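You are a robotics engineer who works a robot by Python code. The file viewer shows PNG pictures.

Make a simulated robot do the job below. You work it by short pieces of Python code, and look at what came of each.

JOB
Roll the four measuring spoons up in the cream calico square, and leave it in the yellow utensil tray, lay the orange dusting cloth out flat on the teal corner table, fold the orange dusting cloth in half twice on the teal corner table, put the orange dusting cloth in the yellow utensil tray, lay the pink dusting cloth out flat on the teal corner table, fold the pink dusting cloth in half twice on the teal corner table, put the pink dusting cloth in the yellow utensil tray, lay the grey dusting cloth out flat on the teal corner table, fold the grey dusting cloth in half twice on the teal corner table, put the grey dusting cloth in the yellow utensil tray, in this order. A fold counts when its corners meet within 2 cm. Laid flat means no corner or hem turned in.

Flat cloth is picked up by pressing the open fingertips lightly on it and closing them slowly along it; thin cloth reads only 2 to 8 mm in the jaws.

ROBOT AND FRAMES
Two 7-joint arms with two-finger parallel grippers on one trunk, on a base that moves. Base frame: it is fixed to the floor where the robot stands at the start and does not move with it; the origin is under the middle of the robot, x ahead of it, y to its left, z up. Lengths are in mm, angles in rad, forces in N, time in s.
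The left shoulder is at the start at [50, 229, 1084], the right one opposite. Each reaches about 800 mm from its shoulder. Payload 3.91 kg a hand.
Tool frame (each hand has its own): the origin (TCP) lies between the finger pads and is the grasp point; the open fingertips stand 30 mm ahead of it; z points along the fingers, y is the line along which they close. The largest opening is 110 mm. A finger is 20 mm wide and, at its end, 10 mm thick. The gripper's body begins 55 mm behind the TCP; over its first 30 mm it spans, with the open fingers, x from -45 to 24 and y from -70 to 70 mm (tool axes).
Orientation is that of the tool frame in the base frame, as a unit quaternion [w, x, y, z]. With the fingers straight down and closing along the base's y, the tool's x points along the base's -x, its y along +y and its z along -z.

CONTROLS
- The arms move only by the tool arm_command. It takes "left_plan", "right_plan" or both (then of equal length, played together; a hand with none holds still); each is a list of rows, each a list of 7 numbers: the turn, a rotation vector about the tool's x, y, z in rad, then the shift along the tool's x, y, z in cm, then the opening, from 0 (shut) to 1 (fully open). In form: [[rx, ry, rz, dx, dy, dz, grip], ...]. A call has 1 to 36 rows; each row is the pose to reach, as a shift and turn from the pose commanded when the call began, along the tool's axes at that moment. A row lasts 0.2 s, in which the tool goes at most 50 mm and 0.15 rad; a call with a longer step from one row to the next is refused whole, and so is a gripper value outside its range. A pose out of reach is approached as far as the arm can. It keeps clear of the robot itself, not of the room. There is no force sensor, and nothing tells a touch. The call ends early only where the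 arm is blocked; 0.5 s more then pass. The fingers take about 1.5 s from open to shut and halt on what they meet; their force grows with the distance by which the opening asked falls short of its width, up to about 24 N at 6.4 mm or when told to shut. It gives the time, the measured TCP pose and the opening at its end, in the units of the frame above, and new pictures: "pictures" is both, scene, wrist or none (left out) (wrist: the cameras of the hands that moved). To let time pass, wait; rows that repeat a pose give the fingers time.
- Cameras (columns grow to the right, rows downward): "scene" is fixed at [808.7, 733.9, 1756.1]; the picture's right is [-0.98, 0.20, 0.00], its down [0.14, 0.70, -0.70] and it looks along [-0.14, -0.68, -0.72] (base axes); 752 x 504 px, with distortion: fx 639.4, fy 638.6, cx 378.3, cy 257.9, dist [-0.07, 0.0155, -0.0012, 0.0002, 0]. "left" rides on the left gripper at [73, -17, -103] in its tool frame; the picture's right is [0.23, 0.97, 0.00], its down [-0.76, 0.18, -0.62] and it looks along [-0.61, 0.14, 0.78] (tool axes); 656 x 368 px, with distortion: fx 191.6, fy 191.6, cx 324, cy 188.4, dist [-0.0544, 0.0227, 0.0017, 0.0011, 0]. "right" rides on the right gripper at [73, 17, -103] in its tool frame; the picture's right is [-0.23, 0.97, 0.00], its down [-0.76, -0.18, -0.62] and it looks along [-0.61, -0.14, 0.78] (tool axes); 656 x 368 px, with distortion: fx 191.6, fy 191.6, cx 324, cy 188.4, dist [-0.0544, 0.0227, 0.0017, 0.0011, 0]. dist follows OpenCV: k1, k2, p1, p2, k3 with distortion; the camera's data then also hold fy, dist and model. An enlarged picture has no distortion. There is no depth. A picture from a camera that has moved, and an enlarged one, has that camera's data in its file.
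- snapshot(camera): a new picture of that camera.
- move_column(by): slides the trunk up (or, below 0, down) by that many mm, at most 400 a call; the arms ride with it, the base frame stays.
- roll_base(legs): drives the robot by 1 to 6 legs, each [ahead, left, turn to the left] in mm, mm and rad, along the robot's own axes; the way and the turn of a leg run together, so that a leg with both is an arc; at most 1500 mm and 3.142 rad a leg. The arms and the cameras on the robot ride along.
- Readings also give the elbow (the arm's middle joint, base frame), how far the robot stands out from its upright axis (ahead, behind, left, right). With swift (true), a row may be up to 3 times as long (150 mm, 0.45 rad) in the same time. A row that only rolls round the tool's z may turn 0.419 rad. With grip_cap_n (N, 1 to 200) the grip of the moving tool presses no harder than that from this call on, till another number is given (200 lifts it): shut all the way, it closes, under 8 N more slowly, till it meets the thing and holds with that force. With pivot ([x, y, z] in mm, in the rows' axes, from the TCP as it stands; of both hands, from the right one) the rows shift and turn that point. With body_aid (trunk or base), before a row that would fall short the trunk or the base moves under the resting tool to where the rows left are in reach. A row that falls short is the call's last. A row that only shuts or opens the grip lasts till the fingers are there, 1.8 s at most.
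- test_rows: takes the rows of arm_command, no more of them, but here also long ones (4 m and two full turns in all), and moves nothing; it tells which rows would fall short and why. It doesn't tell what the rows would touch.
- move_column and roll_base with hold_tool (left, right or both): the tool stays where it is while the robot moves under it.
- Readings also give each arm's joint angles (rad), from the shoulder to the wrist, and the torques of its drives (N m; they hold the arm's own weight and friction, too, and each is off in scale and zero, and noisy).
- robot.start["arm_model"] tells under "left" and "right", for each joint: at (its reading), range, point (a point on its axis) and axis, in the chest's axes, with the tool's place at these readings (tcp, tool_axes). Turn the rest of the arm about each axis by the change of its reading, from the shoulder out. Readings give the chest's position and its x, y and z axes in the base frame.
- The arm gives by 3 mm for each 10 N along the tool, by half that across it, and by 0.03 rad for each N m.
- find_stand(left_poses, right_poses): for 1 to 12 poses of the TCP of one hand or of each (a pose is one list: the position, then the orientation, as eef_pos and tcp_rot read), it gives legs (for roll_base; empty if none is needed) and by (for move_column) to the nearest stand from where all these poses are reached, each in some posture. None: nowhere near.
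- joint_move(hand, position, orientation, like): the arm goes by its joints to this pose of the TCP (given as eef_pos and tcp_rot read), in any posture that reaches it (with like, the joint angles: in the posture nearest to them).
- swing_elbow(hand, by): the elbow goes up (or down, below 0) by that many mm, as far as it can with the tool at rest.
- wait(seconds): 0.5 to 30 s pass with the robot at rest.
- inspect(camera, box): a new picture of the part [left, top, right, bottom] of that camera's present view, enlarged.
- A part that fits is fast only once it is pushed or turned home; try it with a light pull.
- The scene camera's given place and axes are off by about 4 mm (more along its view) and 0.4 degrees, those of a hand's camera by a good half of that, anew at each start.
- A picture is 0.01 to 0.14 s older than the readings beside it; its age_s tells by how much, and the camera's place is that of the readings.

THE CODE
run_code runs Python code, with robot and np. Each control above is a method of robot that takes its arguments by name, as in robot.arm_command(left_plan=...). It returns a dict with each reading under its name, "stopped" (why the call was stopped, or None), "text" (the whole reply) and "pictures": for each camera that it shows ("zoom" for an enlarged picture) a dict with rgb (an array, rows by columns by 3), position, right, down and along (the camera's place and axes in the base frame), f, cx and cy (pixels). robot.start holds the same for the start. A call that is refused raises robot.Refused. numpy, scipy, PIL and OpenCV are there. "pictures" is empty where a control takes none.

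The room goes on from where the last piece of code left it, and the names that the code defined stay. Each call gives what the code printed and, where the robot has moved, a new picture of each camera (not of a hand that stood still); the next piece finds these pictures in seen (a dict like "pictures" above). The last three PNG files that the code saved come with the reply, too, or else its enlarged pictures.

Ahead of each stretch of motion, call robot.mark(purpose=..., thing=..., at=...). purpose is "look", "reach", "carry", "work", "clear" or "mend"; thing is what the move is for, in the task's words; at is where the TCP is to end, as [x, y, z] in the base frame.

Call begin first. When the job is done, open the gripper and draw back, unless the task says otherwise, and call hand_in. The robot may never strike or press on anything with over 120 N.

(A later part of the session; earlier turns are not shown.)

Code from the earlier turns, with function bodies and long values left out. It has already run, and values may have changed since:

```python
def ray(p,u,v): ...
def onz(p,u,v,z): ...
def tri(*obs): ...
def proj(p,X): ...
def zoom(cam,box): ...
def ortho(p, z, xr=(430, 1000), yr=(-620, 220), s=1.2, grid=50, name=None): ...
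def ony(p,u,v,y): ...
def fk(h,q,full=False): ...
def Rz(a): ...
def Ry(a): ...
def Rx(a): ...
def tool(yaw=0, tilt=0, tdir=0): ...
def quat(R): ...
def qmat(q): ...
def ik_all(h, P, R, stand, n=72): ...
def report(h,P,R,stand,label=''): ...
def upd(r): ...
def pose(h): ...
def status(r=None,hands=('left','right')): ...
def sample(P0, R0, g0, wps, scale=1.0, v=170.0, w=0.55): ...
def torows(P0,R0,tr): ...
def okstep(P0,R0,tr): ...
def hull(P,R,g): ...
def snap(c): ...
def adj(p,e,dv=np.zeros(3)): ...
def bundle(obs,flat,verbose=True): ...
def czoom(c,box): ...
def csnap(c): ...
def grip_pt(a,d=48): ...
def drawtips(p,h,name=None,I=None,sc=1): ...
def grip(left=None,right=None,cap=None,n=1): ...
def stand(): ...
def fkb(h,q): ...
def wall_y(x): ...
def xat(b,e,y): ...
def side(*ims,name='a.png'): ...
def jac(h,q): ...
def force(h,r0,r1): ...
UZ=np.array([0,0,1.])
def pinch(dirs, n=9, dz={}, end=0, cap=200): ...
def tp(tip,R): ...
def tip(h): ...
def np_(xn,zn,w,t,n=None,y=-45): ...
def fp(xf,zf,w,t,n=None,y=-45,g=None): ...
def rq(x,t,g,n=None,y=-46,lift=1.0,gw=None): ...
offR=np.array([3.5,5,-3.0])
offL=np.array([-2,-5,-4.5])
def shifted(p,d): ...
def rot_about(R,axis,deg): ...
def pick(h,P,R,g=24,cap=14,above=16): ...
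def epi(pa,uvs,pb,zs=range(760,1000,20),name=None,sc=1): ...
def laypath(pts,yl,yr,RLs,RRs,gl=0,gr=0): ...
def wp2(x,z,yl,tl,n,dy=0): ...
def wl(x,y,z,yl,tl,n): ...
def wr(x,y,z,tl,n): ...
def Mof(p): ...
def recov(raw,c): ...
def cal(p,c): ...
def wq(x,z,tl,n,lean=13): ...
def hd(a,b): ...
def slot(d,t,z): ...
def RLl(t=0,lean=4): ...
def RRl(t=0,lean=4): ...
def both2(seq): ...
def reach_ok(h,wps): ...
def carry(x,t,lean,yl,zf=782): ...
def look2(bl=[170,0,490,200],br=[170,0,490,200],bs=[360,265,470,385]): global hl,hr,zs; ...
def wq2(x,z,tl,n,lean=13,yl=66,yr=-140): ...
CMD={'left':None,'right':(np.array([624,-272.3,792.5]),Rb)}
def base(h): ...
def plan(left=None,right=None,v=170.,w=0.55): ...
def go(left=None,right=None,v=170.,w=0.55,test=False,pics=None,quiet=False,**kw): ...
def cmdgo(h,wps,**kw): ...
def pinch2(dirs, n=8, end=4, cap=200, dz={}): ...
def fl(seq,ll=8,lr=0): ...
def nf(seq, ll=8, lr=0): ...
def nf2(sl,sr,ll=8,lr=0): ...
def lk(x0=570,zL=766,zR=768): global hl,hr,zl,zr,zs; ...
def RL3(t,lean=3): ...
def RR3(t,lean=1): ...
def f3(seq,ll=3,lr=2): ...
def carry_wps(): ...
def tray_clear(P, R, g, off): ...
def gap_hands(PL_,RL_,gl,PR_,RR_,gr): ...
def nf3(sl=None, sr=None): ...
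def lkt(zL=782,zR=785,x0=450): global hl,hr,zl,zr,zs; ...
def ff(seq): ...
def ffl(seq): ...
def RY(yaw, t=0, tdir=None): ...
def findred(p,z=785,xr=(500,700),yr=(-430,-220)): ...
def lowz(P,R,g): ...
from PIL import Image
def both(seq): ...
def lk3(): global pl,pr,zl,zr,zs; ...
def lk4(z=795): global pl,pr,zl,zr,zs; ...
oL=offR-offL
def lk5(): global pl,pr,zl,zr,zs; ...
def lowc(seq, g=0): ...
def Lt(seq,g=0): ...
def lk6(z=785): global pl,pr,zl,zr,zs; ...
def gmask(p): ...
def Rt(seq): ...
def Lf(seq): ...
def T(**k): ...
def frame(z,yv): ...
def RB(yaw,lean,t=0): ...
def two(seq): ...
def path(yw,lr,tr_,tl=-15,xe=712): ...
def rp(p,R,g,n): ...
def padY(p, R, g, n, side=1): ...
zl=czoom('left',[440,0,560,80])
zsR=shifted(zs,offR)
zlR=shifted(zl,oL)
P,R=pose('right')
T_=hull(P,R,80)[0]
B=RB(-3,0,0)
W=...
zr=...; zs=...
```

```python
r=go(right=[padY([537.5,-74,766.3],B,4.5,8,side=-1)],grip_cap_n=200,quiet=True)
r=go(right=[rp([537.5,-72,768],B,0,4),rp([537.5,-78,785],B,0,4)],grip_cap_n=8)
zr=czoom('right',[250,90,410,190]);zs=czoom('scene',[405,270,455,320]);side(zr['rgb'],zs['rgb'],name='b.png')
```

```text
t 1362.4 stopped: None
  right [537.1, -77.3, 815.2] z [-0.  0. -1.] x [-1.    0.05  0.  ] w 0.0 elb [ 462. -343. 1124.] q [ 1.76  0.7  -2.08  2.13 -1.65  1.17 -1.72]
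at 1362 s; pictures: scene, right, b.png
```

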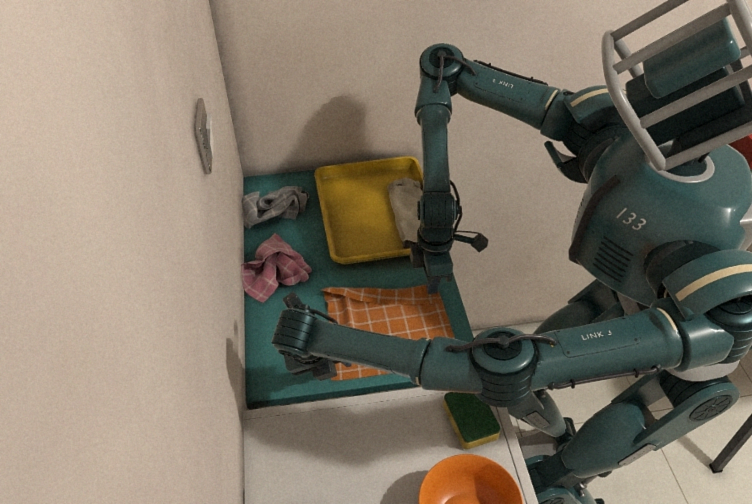

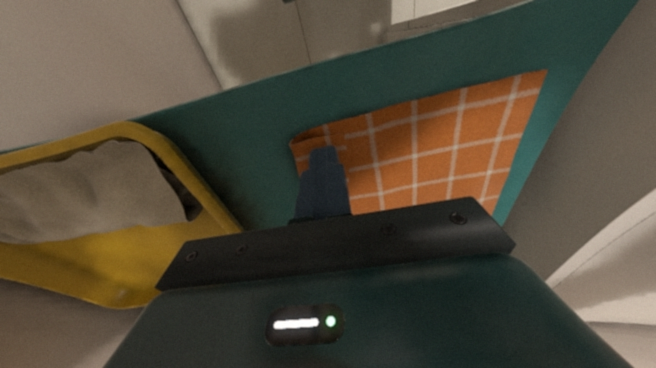

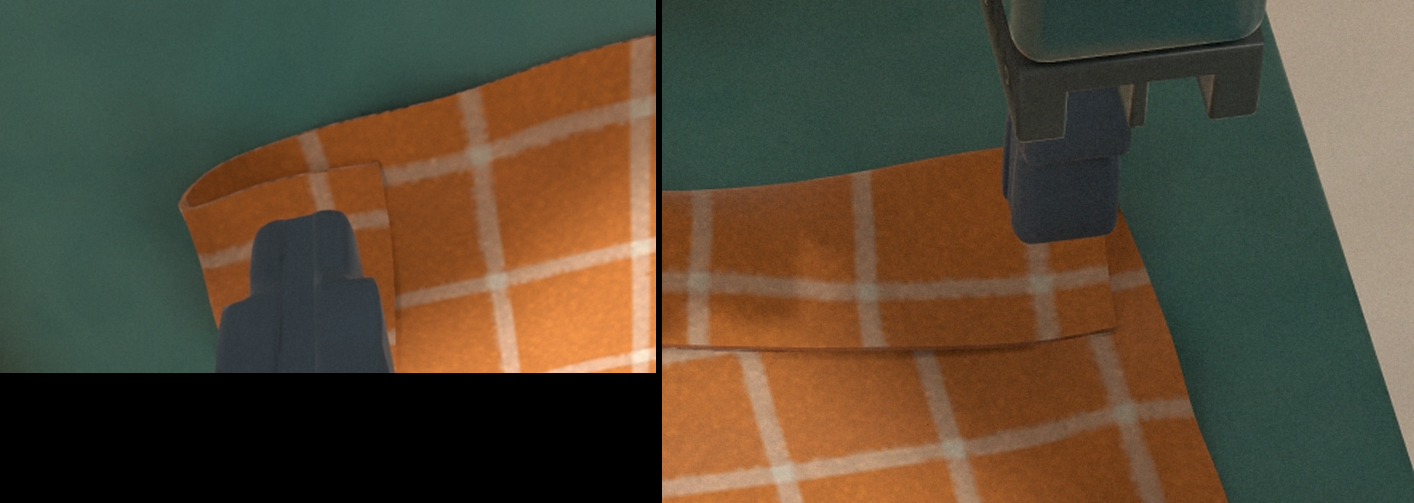

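```python
def probe(h,mk,zs_,thr=3.0):
    # mk(z)-> waypoint ; stops at first touch
    ra=None;out=[]
    for z in zs_:
        r=go(**{h:[mk(z)]},quiet=True,grip_cap_n=200)
        if ra is None: ra=r
        f=force(h,ra,r)[2];e=pose(h)[0][2]-CMD[h][0][2];out.append((z,round(f,1),round(e,1)))
        if f>thr: break
    print(out);return z
robot.mark(purpose='mend',thing='orange dusting cloth (turned-in corner)',at=[538,-62,794])
r=go(right=[rp([538,-63,778],B,30,5),rp([538,-63,768],B,30,3)],quiet=True,grip_cap_n=200)
zc=probe('right',lambda z:rp([538,-63,z],B,30,2),[766,764.5,763,761.5,760],4)
zr=czoom('right',[250,90,410,190]);zs=czoom('scene',[405,275,455,325]);side(zr['rgb'],zs['rgb'],name='b.png')
```

```text
[(766, np.float64(-0.0), np.float64(0.0)), (764.5, np.float64(4.0), np.float64(0.8))]
at 1366 s; pictures: scene, right, b.png
```

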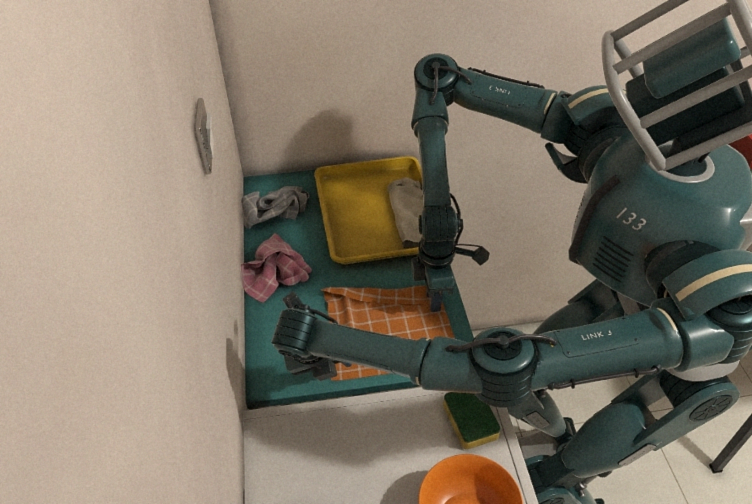

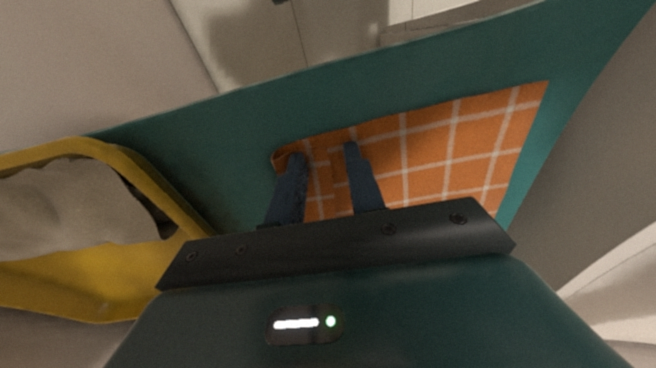

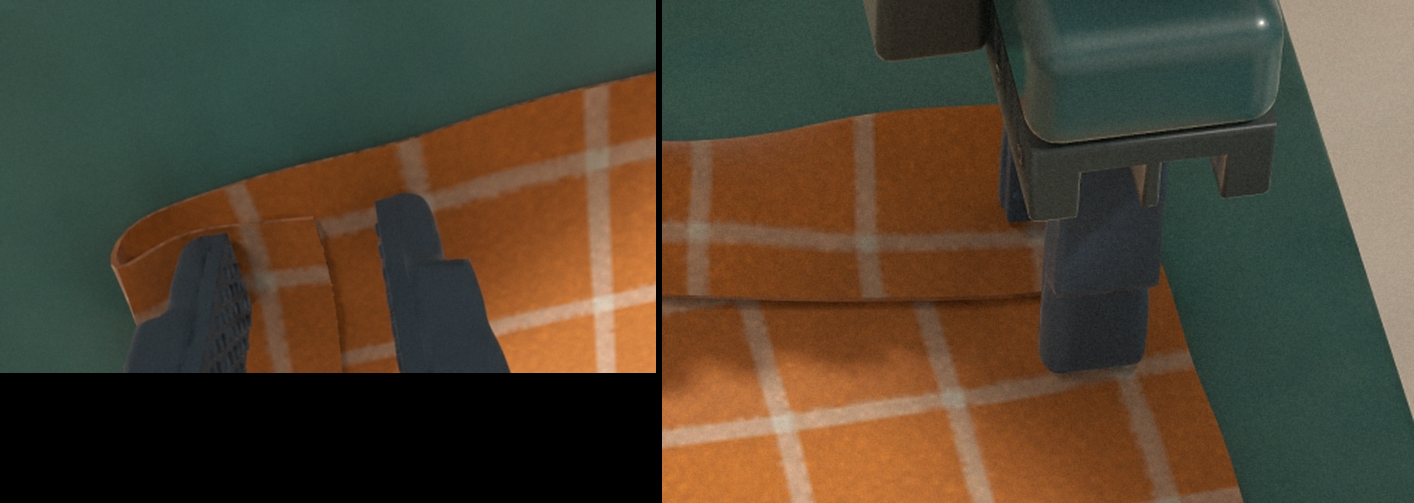

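```python
B2=RB(-3,-1.5,0)
r=go(right=[padY([538,-78,763.5],B2,30,2,side=-1),padY([538,-78,763.5],B2,13,8,side=-1)],grip_cap_n=200)
zr=czoom('right',[270,110,390,190]);Image.fromarray(zr['rgb']).save('r.png')
```

```text
t 1368.7 stopped: None
  right [538.4, -68.7, 795.2] z [ 0.   -0.02 -1.  ] x [-1.    0.05 -0.  ] w 12.4 elb [ 475. -329. 1113.] q [ 1.71  0.64 -2.09  2.1  -1.7   1.16 -1.68]
at 1369 s; pictures: scene, right, r.png
```

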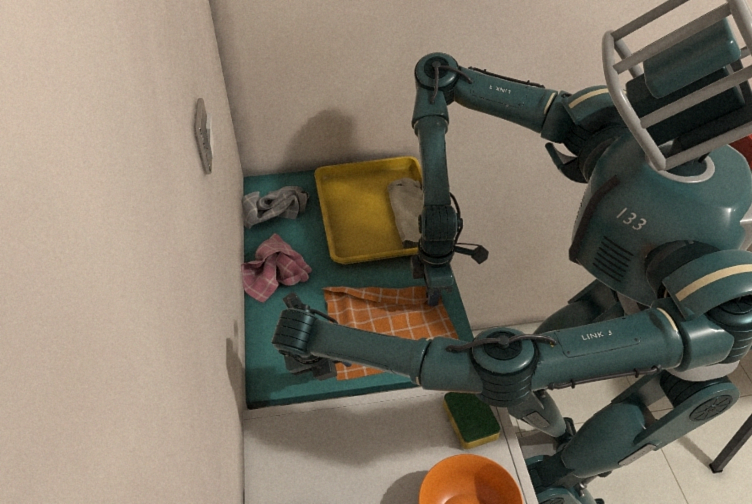

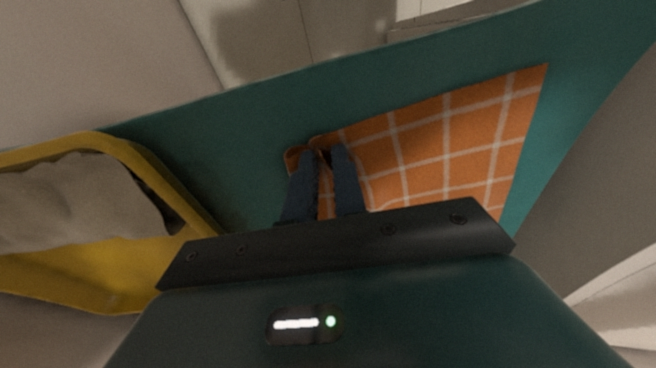

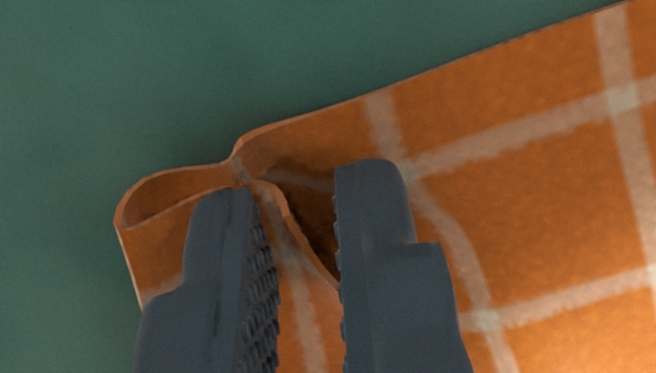

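```python
r=go(right=[padY([538,-77,770],B2,10,2,side=-1),padY([538,-75,772.5],B2,4.5,3,side=-1)],grip_cap_n=200,quiet=True)
r=go(right=[rp([538,-73,773],B2,0,4),rp([538,-80,788],B2,0,4)],grip_cap_n=8)
zr=czoom('right',[250,90,410,190]);zs=czoom('scene',[405,270,455,320]);side(zr['rgb'],zs['rgb'],name='b.png')
```

```text
t 1378.2 stopped: None
  right [537.3, -78.2, 818.0] z [-0.   -0.02 -1.  ] x [-1.    0.06 -0.  ] w 2.1 elb [ 464. -341. 1125.] q [ 1.76  0.7  -2.07  2.13 -1.65  1.2  -1.71]
at 1378 s; pictures: scene, right, b.png
```

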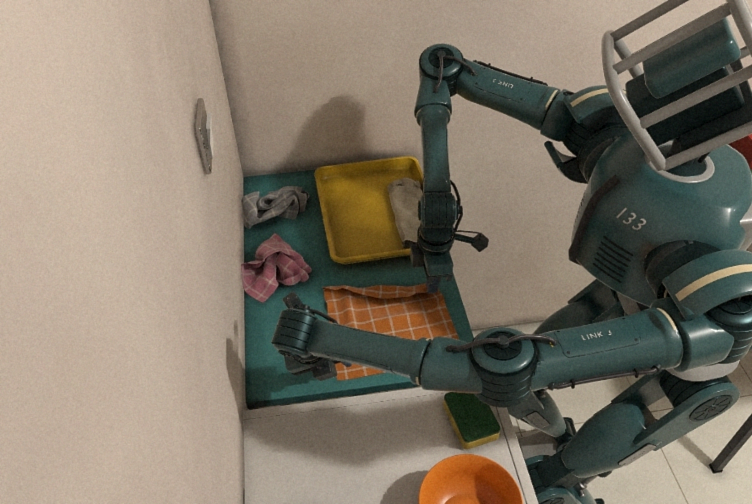

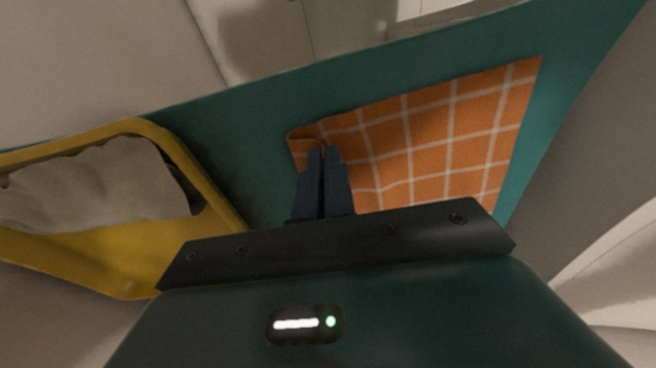

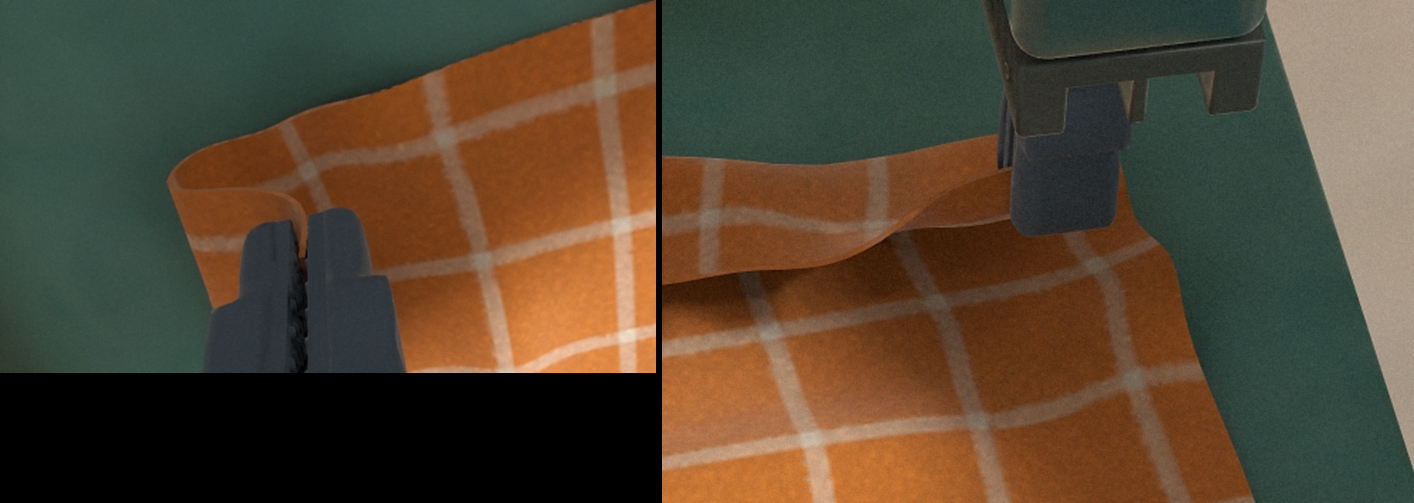

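```python
robot.mark(purpose='work',thing='lay the orange dusting cloth out flat (turn the hem out)',at=[530,-156,804])
W=dict(right=[rp([536,-98,808],RB(-3,0,0),0,3),rp([533,-130,802],RB(-3,4,0),0,4),rp([529,-152,778],RB(-3,8,0),0,5)])
print(tray_clear(*W['right'][-1][:3],offR+np.array([-15,0,0])))
r=go(**W)
zs=czoom('scene',[315,255,460,345]);Image.fromarray(zs['rgb']).save('z.png')
```

```text
(11.6, array([ 530., -166.,  780.]))
t 1381.0 stopped: None
  right [528.1, -155.1, 807.3] z [ 0.01  0.14 -0.99] x [-1.    0.05 -0.  ] w 2.1 elb [ 375. -417. 1106.] q [ 1.77  1.08 -2.13  2.18 -1.65  1.08 -2.05]
at 1381 s; pictures: scene, right, z.png
```

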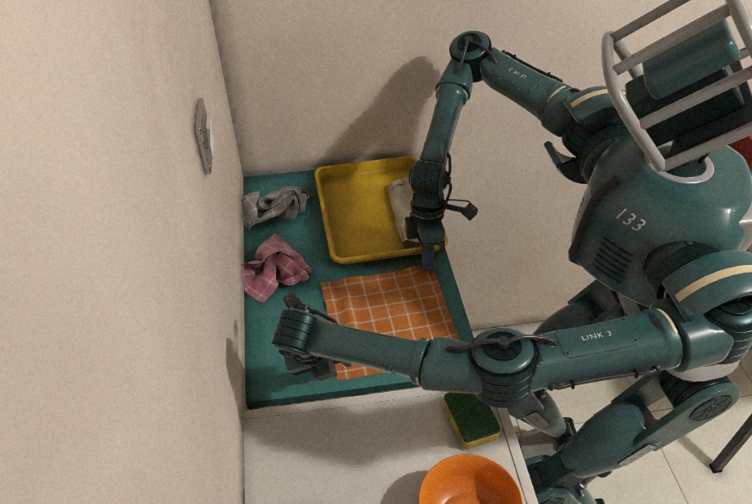

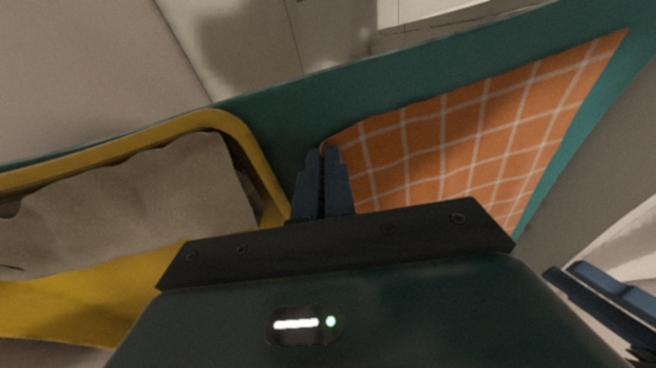

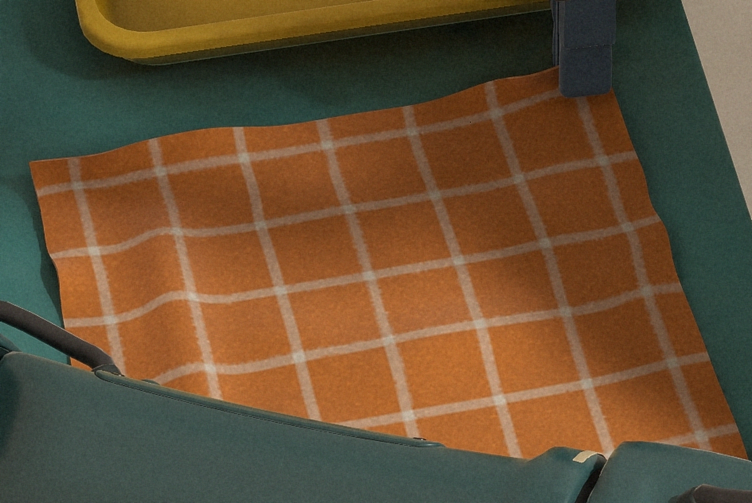

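```python
B=RB(-3,8,0)
r=go(right=[rp([525,-156,774],B,0,3)],quiet=True)
robot.mark(purpose='clear',thing='orange dusting cloth',at=[735,-150,850])
W=dict(right=[padY([525,-156,778],B,12,4,side=-1),rp([530,-148,812],B,16,3),rp([630,-150,835],RB(-45,8,0),24,7),rp([735,-145,820],RRl(0,8),30,8)])
print(min(tray_clear(*b,offR+np.array([-15,0,0]))[0] for b in plan(None,W['right'])[0]['right']))
A=RLl(0,14);W['left']=[(CMD['left'][0],CMD['left'][1],26,7),(tp([745,72,822],A),A,30,15)]
tr,n=plan(W['left'],W['right']);print(min(gap_hands(a[0]+oL,a[1],a[2],b[0],b[1],b[2])[0] for a,b in zip(tr['left'],tr['right'])))
if go(**W,test=True):
    r=go(**W,grip_cap_n=200)
    pl=csnap('left');pr=csnap('right');zs=czoom('scene',[300,240,490,400])
    a=ortho(zs,768,(480,800),(-200,120),1.7,grid=20);b=ortho(shifted(pl,-offL),768,(480,800),(-200,120),1.7,grid=20);c=ortho(shifted(pr,-offR),768,(480,800),(-200,120),1.7,grid=20);side(a,b,c,name='a.png')
```

```text
8.0
87.3
left rows 22 min tip z 812 body z 864 max x 864 y 10..178
right rows 22 min tip z 773 body z 849 max x 806 y -254..-66
every row is in reach
t 1387.2 stopped: None
  left [745.2, 79.5, 850.2] z [-0.02 -0.24 -0.97] x [-0.06 -0.97  0.24] w 29.7 elb [ 553.  347. 1086.] q [ 1.59  0.22 -1.78  1.11 -1.29  1.21 -0.76]
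  right [734.8, -148.3, 849.4] z [ 0.01  0.14 -0.99] x [0.06 0.99 0.14] w 29.7 elb [ 482. -317. 1123.] q [ 1.74  0.6  -2.03  1.29 -1.2   1.19 -0.98]
at 1387 s; pictures: scene, right, left, a.png
```

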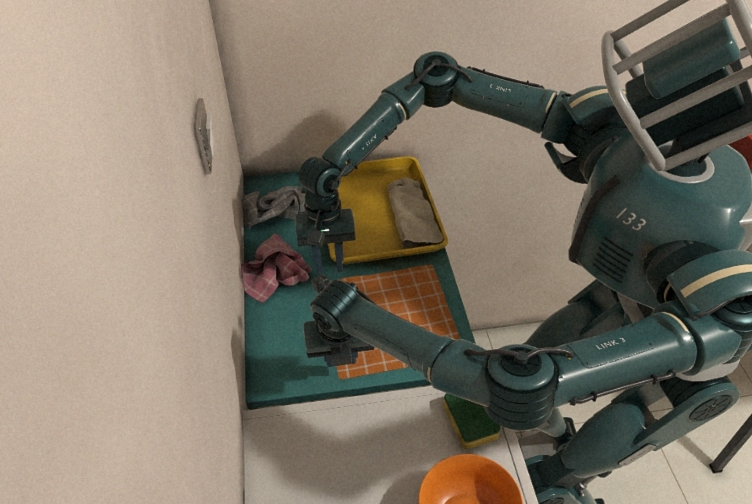

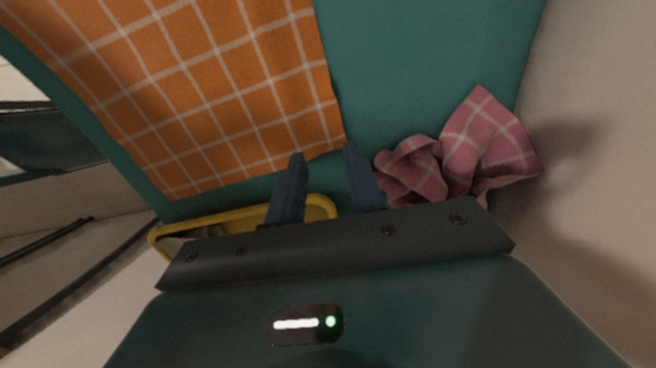

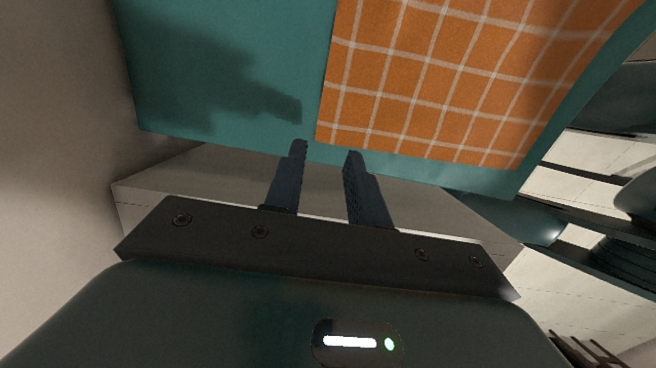

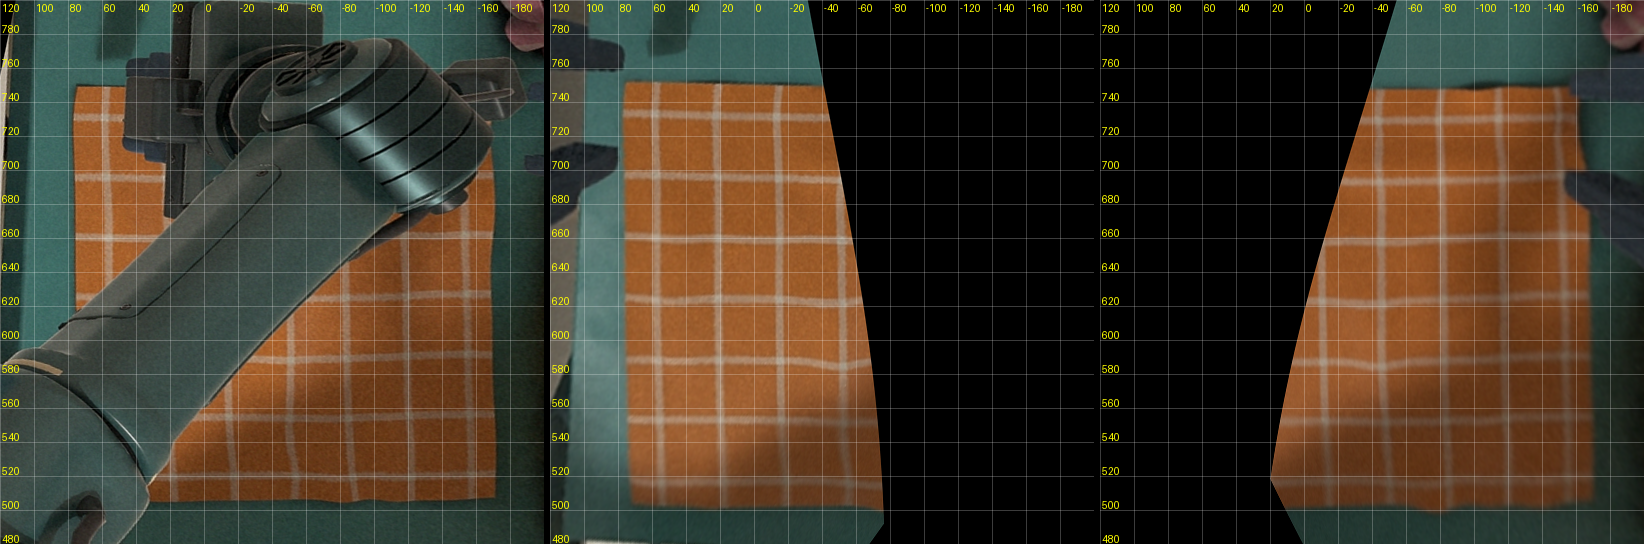

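```python
def lp(p,R,g,n): return (tp(np.array(p,float),R),R,g,n)
A=rot_about(RLl(0,3),UZ,2);B=rot_about(RRl(0,3),UZ,3)
W=dict(left=[lp([740,58,785],A,28,4),lp([740,58,767],A,28,3)],right=[rp([743,-143,785],B,28,4),rp([743,-143,768],B,28,3)])
print(gap_hands(W['left'][-1][0]+oL,A,28,W['right'][-1][0],B,28))
robot.mark(purpose='reach',thing='orange dusting cloth (far corners)',at=W['right'][-1][0].round().tolist())
def lkh(bl=[240,90,420,200],br=[240,90,420,200]):
    global zl,zr
    zl=czoom('left',bl);zr=czoom('right',br);side(zl['rgb'],zr['rgb'],name='b.png')
if go(**W,test=True):
    r=go(**W);ra=r
    lkh()
    a=ortho(zl,763,(700,780),(20,100),5,grid=10);b=ortho(zr,764,(700,780),(-180,-100),5,grid=10);side(a,b,name='a.png')
```

```text
(33.2, array([782., -21., 893.]), array([782., -55., 893.]))
left rows 7 min tip z 766 body z 850 max x 818 y -28..149
right rows 7 min tip z 767 body z 851 max x 813 y -212..-57
every row is in reach
t 1388.9 stopped: None
  left [739.5, 59.8, 795.9] z [-0.01 -0.05 -1.  ] x [-0.02 -1.    0.05] w 28.3 elb [ 554.  290. 1066.] q [ 1.53  0.03 -1.89  0.94 -1.37  1.25 -0.67]
  right [742.9, -144.1, 797.9] z [ 0.    0.05 -1.  ] x [0.01 1.   0.05] w 28.5 elb [ 500. -291. 1099.] q [ 1.65  0.5  -2.07  1.2  -1.28  1.15 -1.  ]
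at 1389 s; pictures: scene, right, left, b.png, a.png
```

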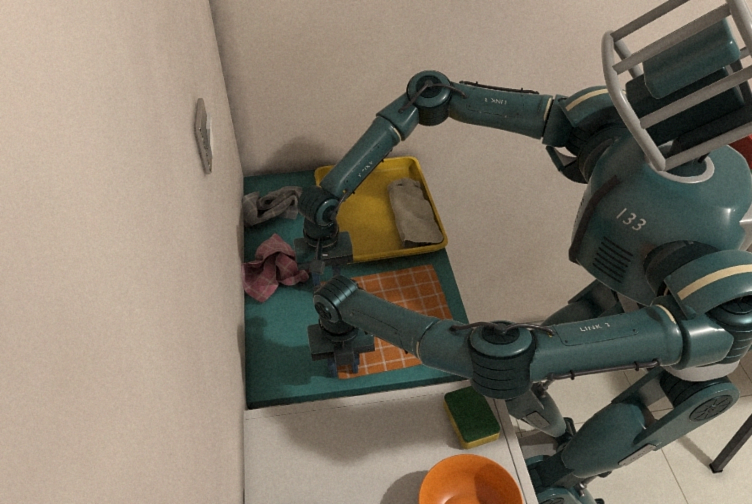

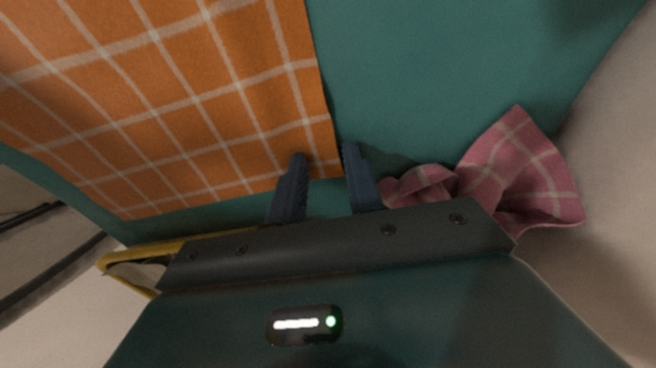

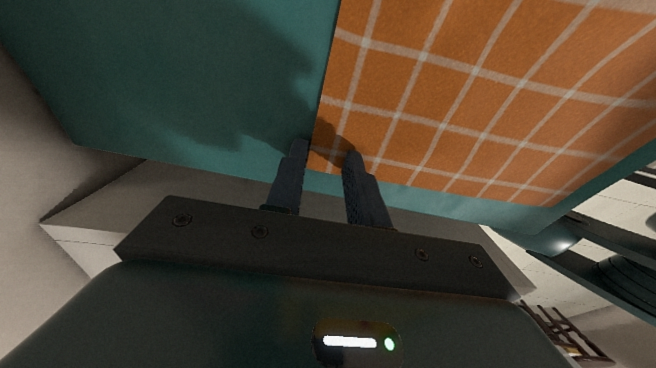

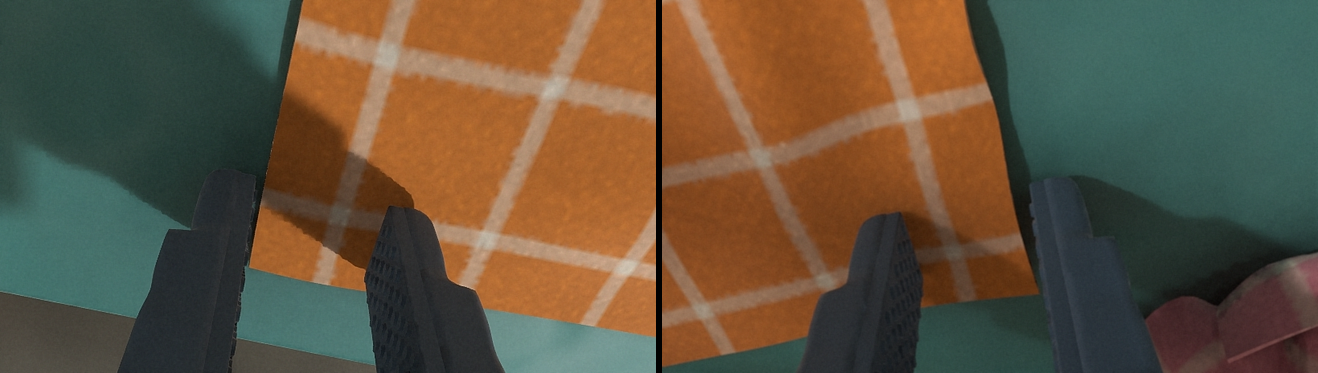

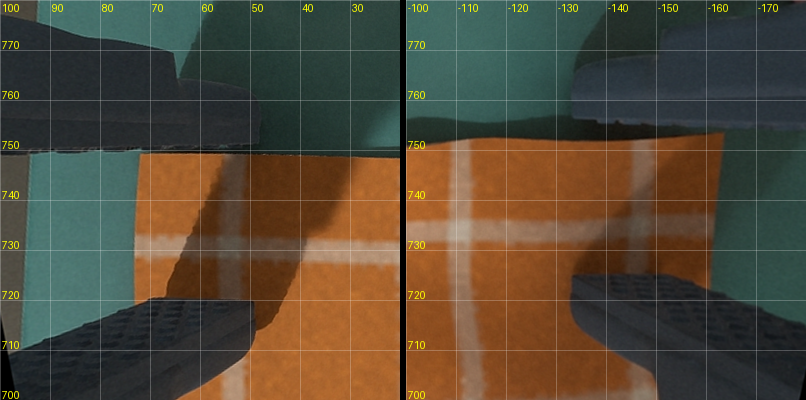

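```python
r=go(left=[lp([741,58,759.5],A,28,3)],right=[rp([743,-144,760.3],B,28,3)],grip_cap_n=200)
print(force('left',ra,r).round(1),force('right',ra,r).round(1))
r=pinch2({'left':[-0.25,0,0],'right':[-0.25,0,0]},n=9,end=4.5,cap=200)
r=go(left=[(CMD['left'][0]+[0,0,6],A,0,4),(CMD['left'][0]+[-2,0,16],A,0,3)],right=[(CMD['right'][0]+[0,0,6],B,0,4),(CMD['right'][0]+[-2,0,16],B,0,3)],grip_cap_n=8)
lkh()
```

```text
t 1389.8 stopped: None
  left [739.9, 59.7, 793.9] z [-0.01 -0.05 -1.  ] x [-0.02 -1.    0.05] w 28.3 elb [ 553.  288. 1064.] q [ 1.52  0.03 -1.89  0.93 -1.38  1.25 -0.68]
  right [743.1, -144.1, 795.7] z [ 0.    0.05 -1.  ] x [0.   1.   0.05] w 28.8 elb [ 500. -290. 1097.] q [ 1.64  0.5  -2.07  1.18 -1.28  1.14 -1.01]
[-1.6  0.7 10.7] [-2.7  0.1 15.3]
t 1392.9 stopped: None
  left [734.4, 58.8, 794.2] z [-0.   -0.05 -1.  ] x [-0.02 -1.    0.05] w 4.8 elb [ 554.  292. 1066.] q [ 1.53  0.04 -1.89  0.97 -1.38  1.24 -0.65]
  right [738.1, -143.3, 795.9] z [ 0.    0.06 -1.  ] x [0.   1.   0.06] w 4.8 elb [ 498. -294. 1098.] q [ 1.65  0.52 -2.07  1.22 -1.28  1.14 -0.99]
t 1394.9 stopped: None
  left [731.8, 59.2, 804.7] z [-0.   -0.06 -1.  ] x [-0.03 -1.    0.06] w 1.8 elb [ 555.  297. 1078.] q [ 1.56  0.05 -1.92  1.01 -1.35  1.23 -0.64]
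  right [734.6, -144.8, 806.1] z [-0.    0.06 -1.  ] x [0.   1.   0.06] w 2.3 elb [ 495. -298. 1109.] q [ 1.69  0.52 -2.1   1.25 -1.25  1.14 -0.99]
at 1395 s; pictures: scene, right, left, b.png
```

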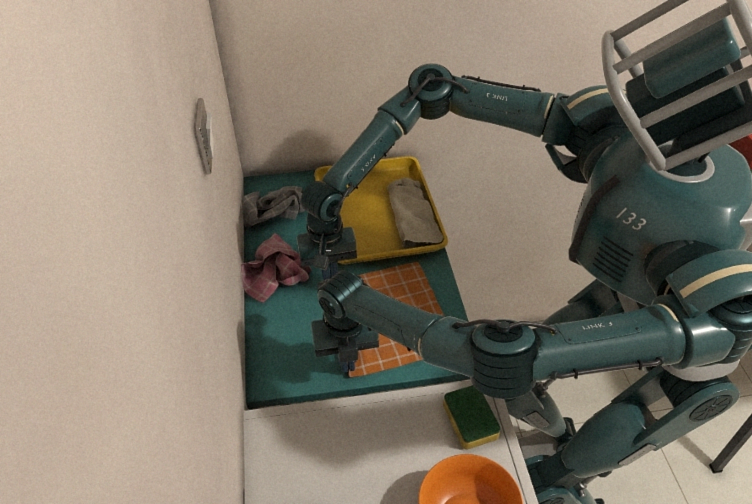

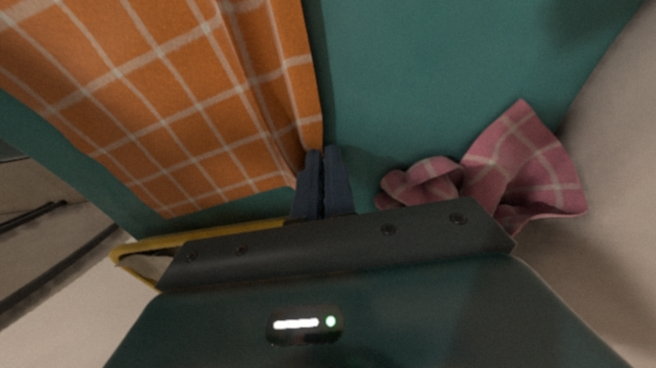

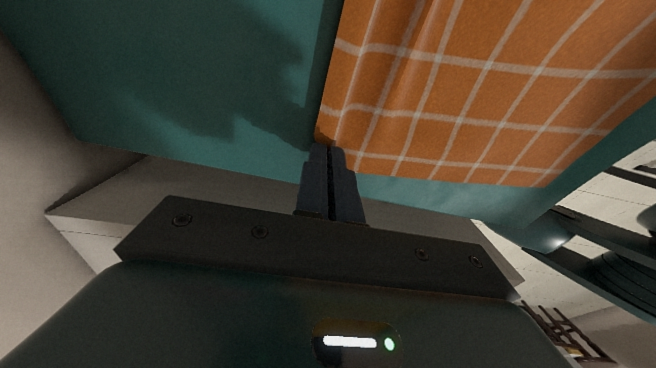

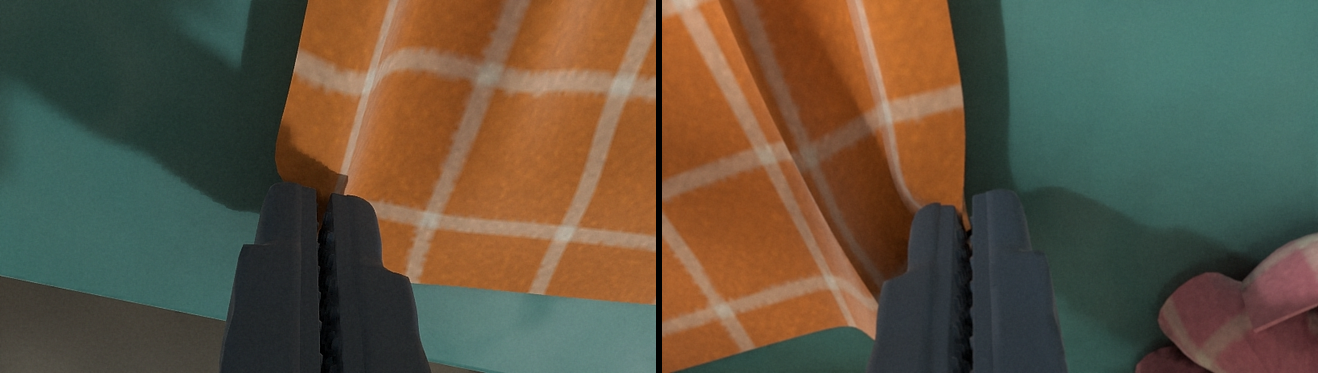

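```python
def tops(z=768,xr=(480,800),yr=(-200,120),s=1.7):
    global pl,pr,zs
    pl=csnap('left');pr=csnap('right');zs=czoom('scene',[300,240,490,400])
    a=ortho(zs,z,xr,yr,s,grid=20);b=ortho(shifted(pl,-offL),z,xr,yr,s,grid=20);c=ortho(shifted(pr,-offR),z,xr,yr,s,grid=20);side(a,b,c,name='a.png')
tops();Image.fromarray(zs['rgb']).save('z.png')
```

```text
at 1395 s; pictures: a.png, z.png
```

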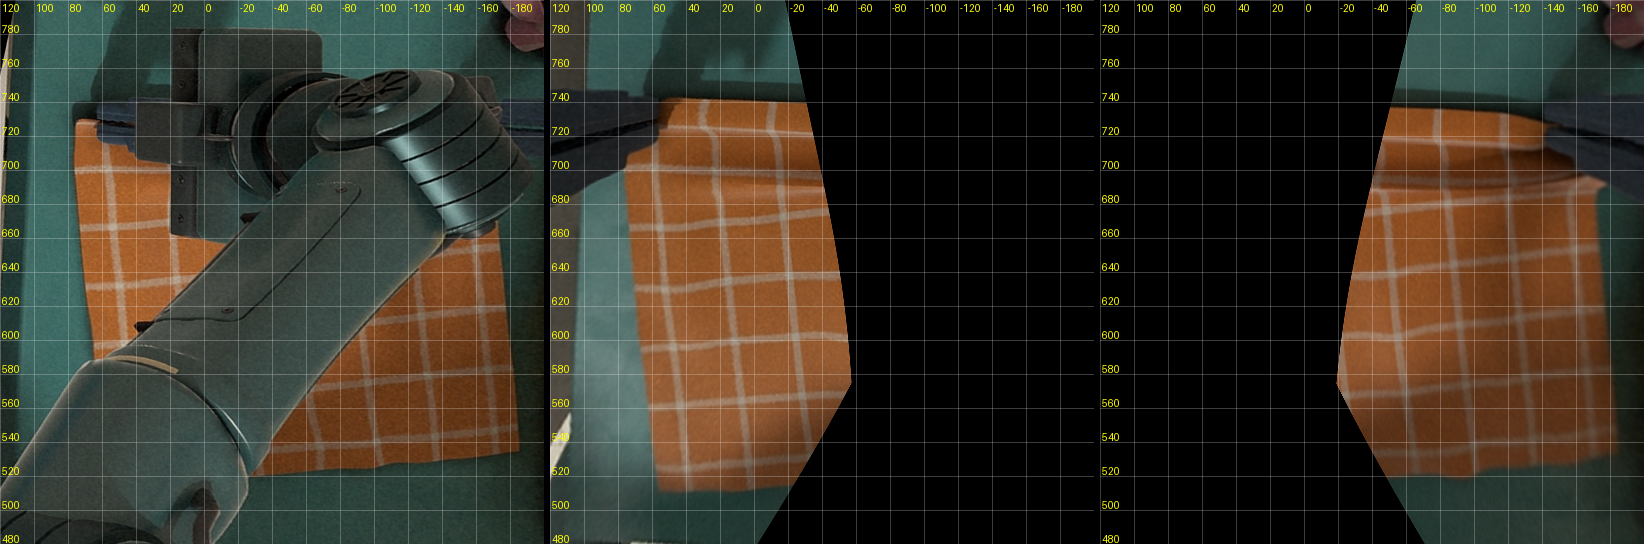

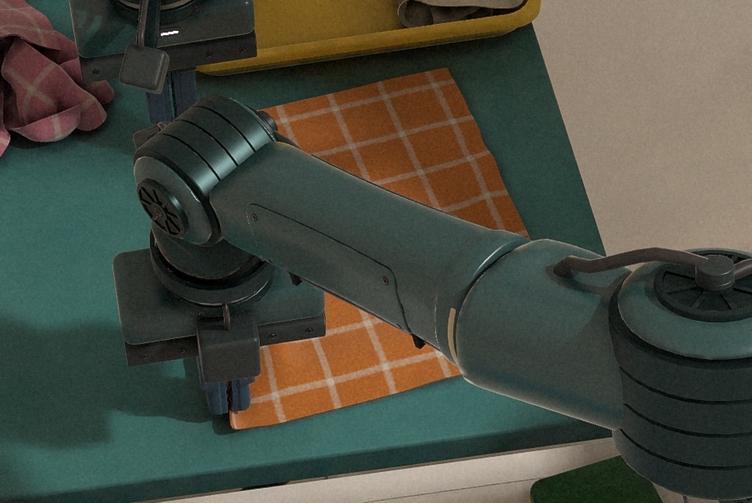

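```python
def HL(t,l,hd): return rot_about(RLl(t,l),UZ,hd+3.3)
def HR(t,l,hd): return rot_about(RRl(t,l),UZ,hd+3.3)
def pair(seq,g=0):
    # (left tip, right tip in the scene frame, tilt, lean left, lean right, heading, rows)
    L=[];R_=[]
    for a,b,t,ll,lr,hd,n in seq:
        L.append(lp(np.array(a,float)+offL,HL(t,ll,hd),g,n));R_.append(rp(np.array(b,float)+offR,HR(t,lr,hd),g,n))
    return dict(left=L,right=R_)
W=pair([((715,62,825),(720,-151,825),2,6,5,1,4),((660,57,858),(674,-155,858),10,8,5,3,5),((595,51,842),(610,-161,842),20,8,5,4.5,5),((552,47,802),(567,-164,802),28,8,5,5,5),((539,46,781),(554,-165,781),32,8,4,5,4)])
tr,n=plan(W['left'],W['right']);print(min(gap_hands(a[0]+oL,a[1],a[2],b[0],b[1],b[2])[0] for a,b in zip(tr['left'],tr['right'])),min((tray_clear(*b,offR+np.array([-15,0,0])) for b in tr['right']),key=lambda q:q[0]))
print(hull(*W['right'][-1][:3])[1][hull(*W['right'][-1][:3])[1][:,2].argsort()[:2]].round(),hull(*W['left'][-1][:3])[1][hull(*W['left'][-1][:3])[1][:,2].argsort()[:2]].round())
robot.mark(purpose='work',thing='fold the orange dusting cloth in half',at=W['right'][-1][0].round().tolist())
if go(**W,test=True):
    r=go(**W)
    tops(770,(460,720),(-210,110),1.7);lkh()
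```

```text
36.4 (7.1, array([ 562., -176.,  775.]))
[[ 460. -220.  810.]
 [ 451. -151.  814.]] [[432.  88. 805.]
 [433.  20. 814.]]
left rows 23 min tip z 770 body z 805 max x 801 y -42..122
right rows 23 min tip z 772 body z 810 max x 803 y -229..-60
every row is in reach
t 1400.0 stopped: None
  left [519.7, 44.2, 801.4] z [ 0.53 -0.09 -0.84] x [ 0.01 -0.99  0.12] w 1.8 elb [ 549.  274. 1130.] q [ 1.75 -0.03 -2.15  2.14 -2.26  1.3   0.9 ]
  right [542.3, -162.3, 803.6] z [ 0.52  0.12 -0.85] x [-0.13  0.99  0.06] w 2.3 elb [ 328. -439. 1076.] q [ 1.58  1.25 -2.13  2.42 -2.57  0.96 -0.2 ]
at 1400 s; pictures: scene, right, left, a.png, b.png
```

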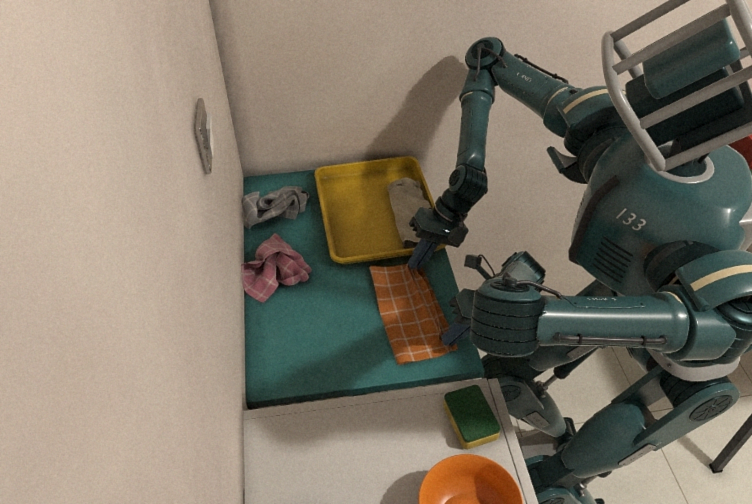

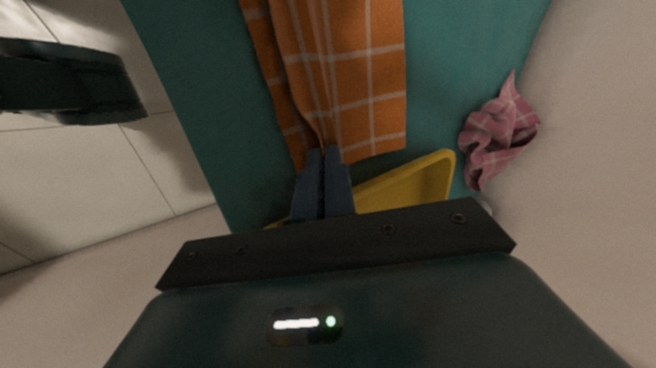

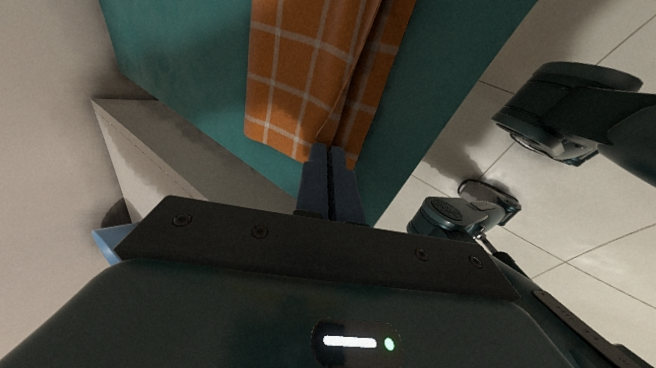

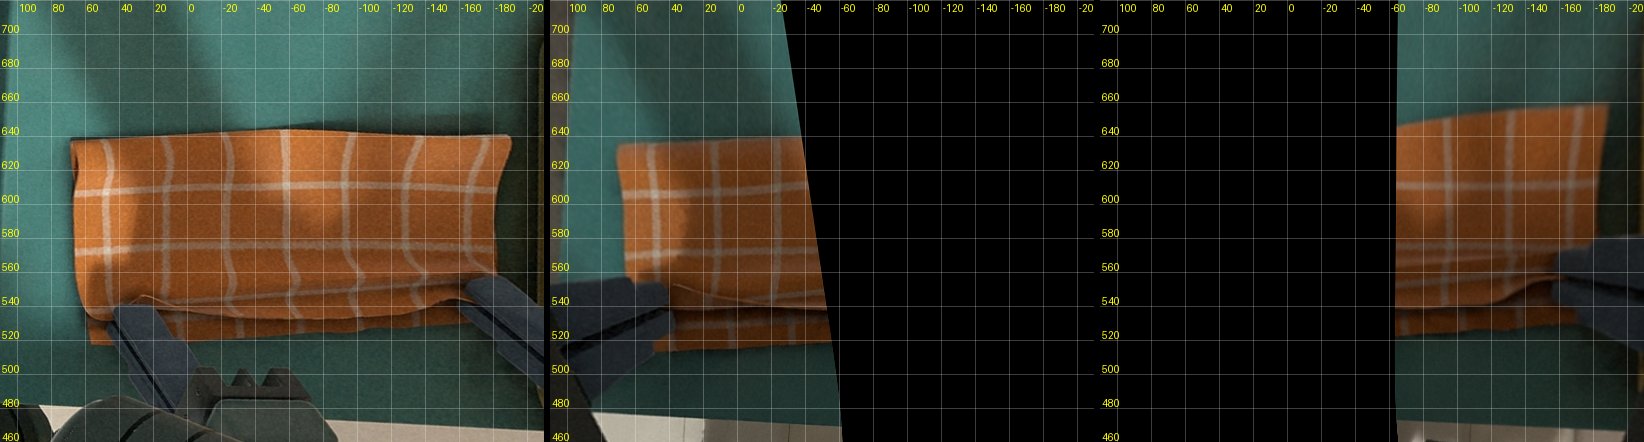

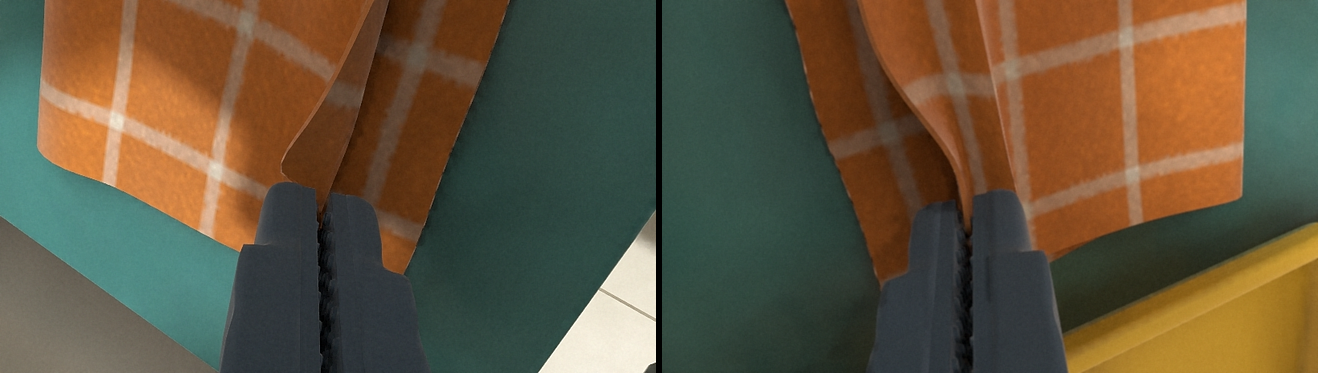

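```python
W=pair([((539,44,780),(560,-166,782),34,8,4,5,3)])
r=go(**W,quiet=True)
def relx(h,back=[-14,0,26],g=16,n=(4,4)):
    # open with the near pad still, then draw back along the fingers
    P,R=CMD[h];c=R[:,1]*np.sign(R[0,1]);P1=P+c*g/2+[0,0,2]
    return [(P1,R,g,n[0]),(P1+np.array(back,float),R,g+4,n[1])]
robot.mark(purpose='clear',thing='orange dusting cloth',at=(CMD['right'][0]+[-10,0,35]).round().tolist())
r=go(left=relx('left'),right=relx('right'),grip_cap_n=200)
tops(770,(460,720),(-210,110),1.7);lkh([220,40,440,200],[220,40,440,200])
```

```text
t 1403.5 stopped: None
  left [512.0, 42.6, 832.8] z [ 0.56 -0.09 -0.82] x [ 0.01 -0.99  0.11] w 19.3 elb [ 546.  272. 1149.] q [ 1.81 -0.03 -2.08  2.19 -2.2   1.37  0.91]
  right [539.0, -162.9, 836.6] z [ 0.55  0.12 -0.83] x [-0.13  0.99  0.06] w 19.8 elb [ 311. -444. 1082.] q [ 1.64  1.31 -2.08  2.5  -2.51  1.02 -0.24]
at 1403 s; pictures: scene, right, left, a.png, b.png
```

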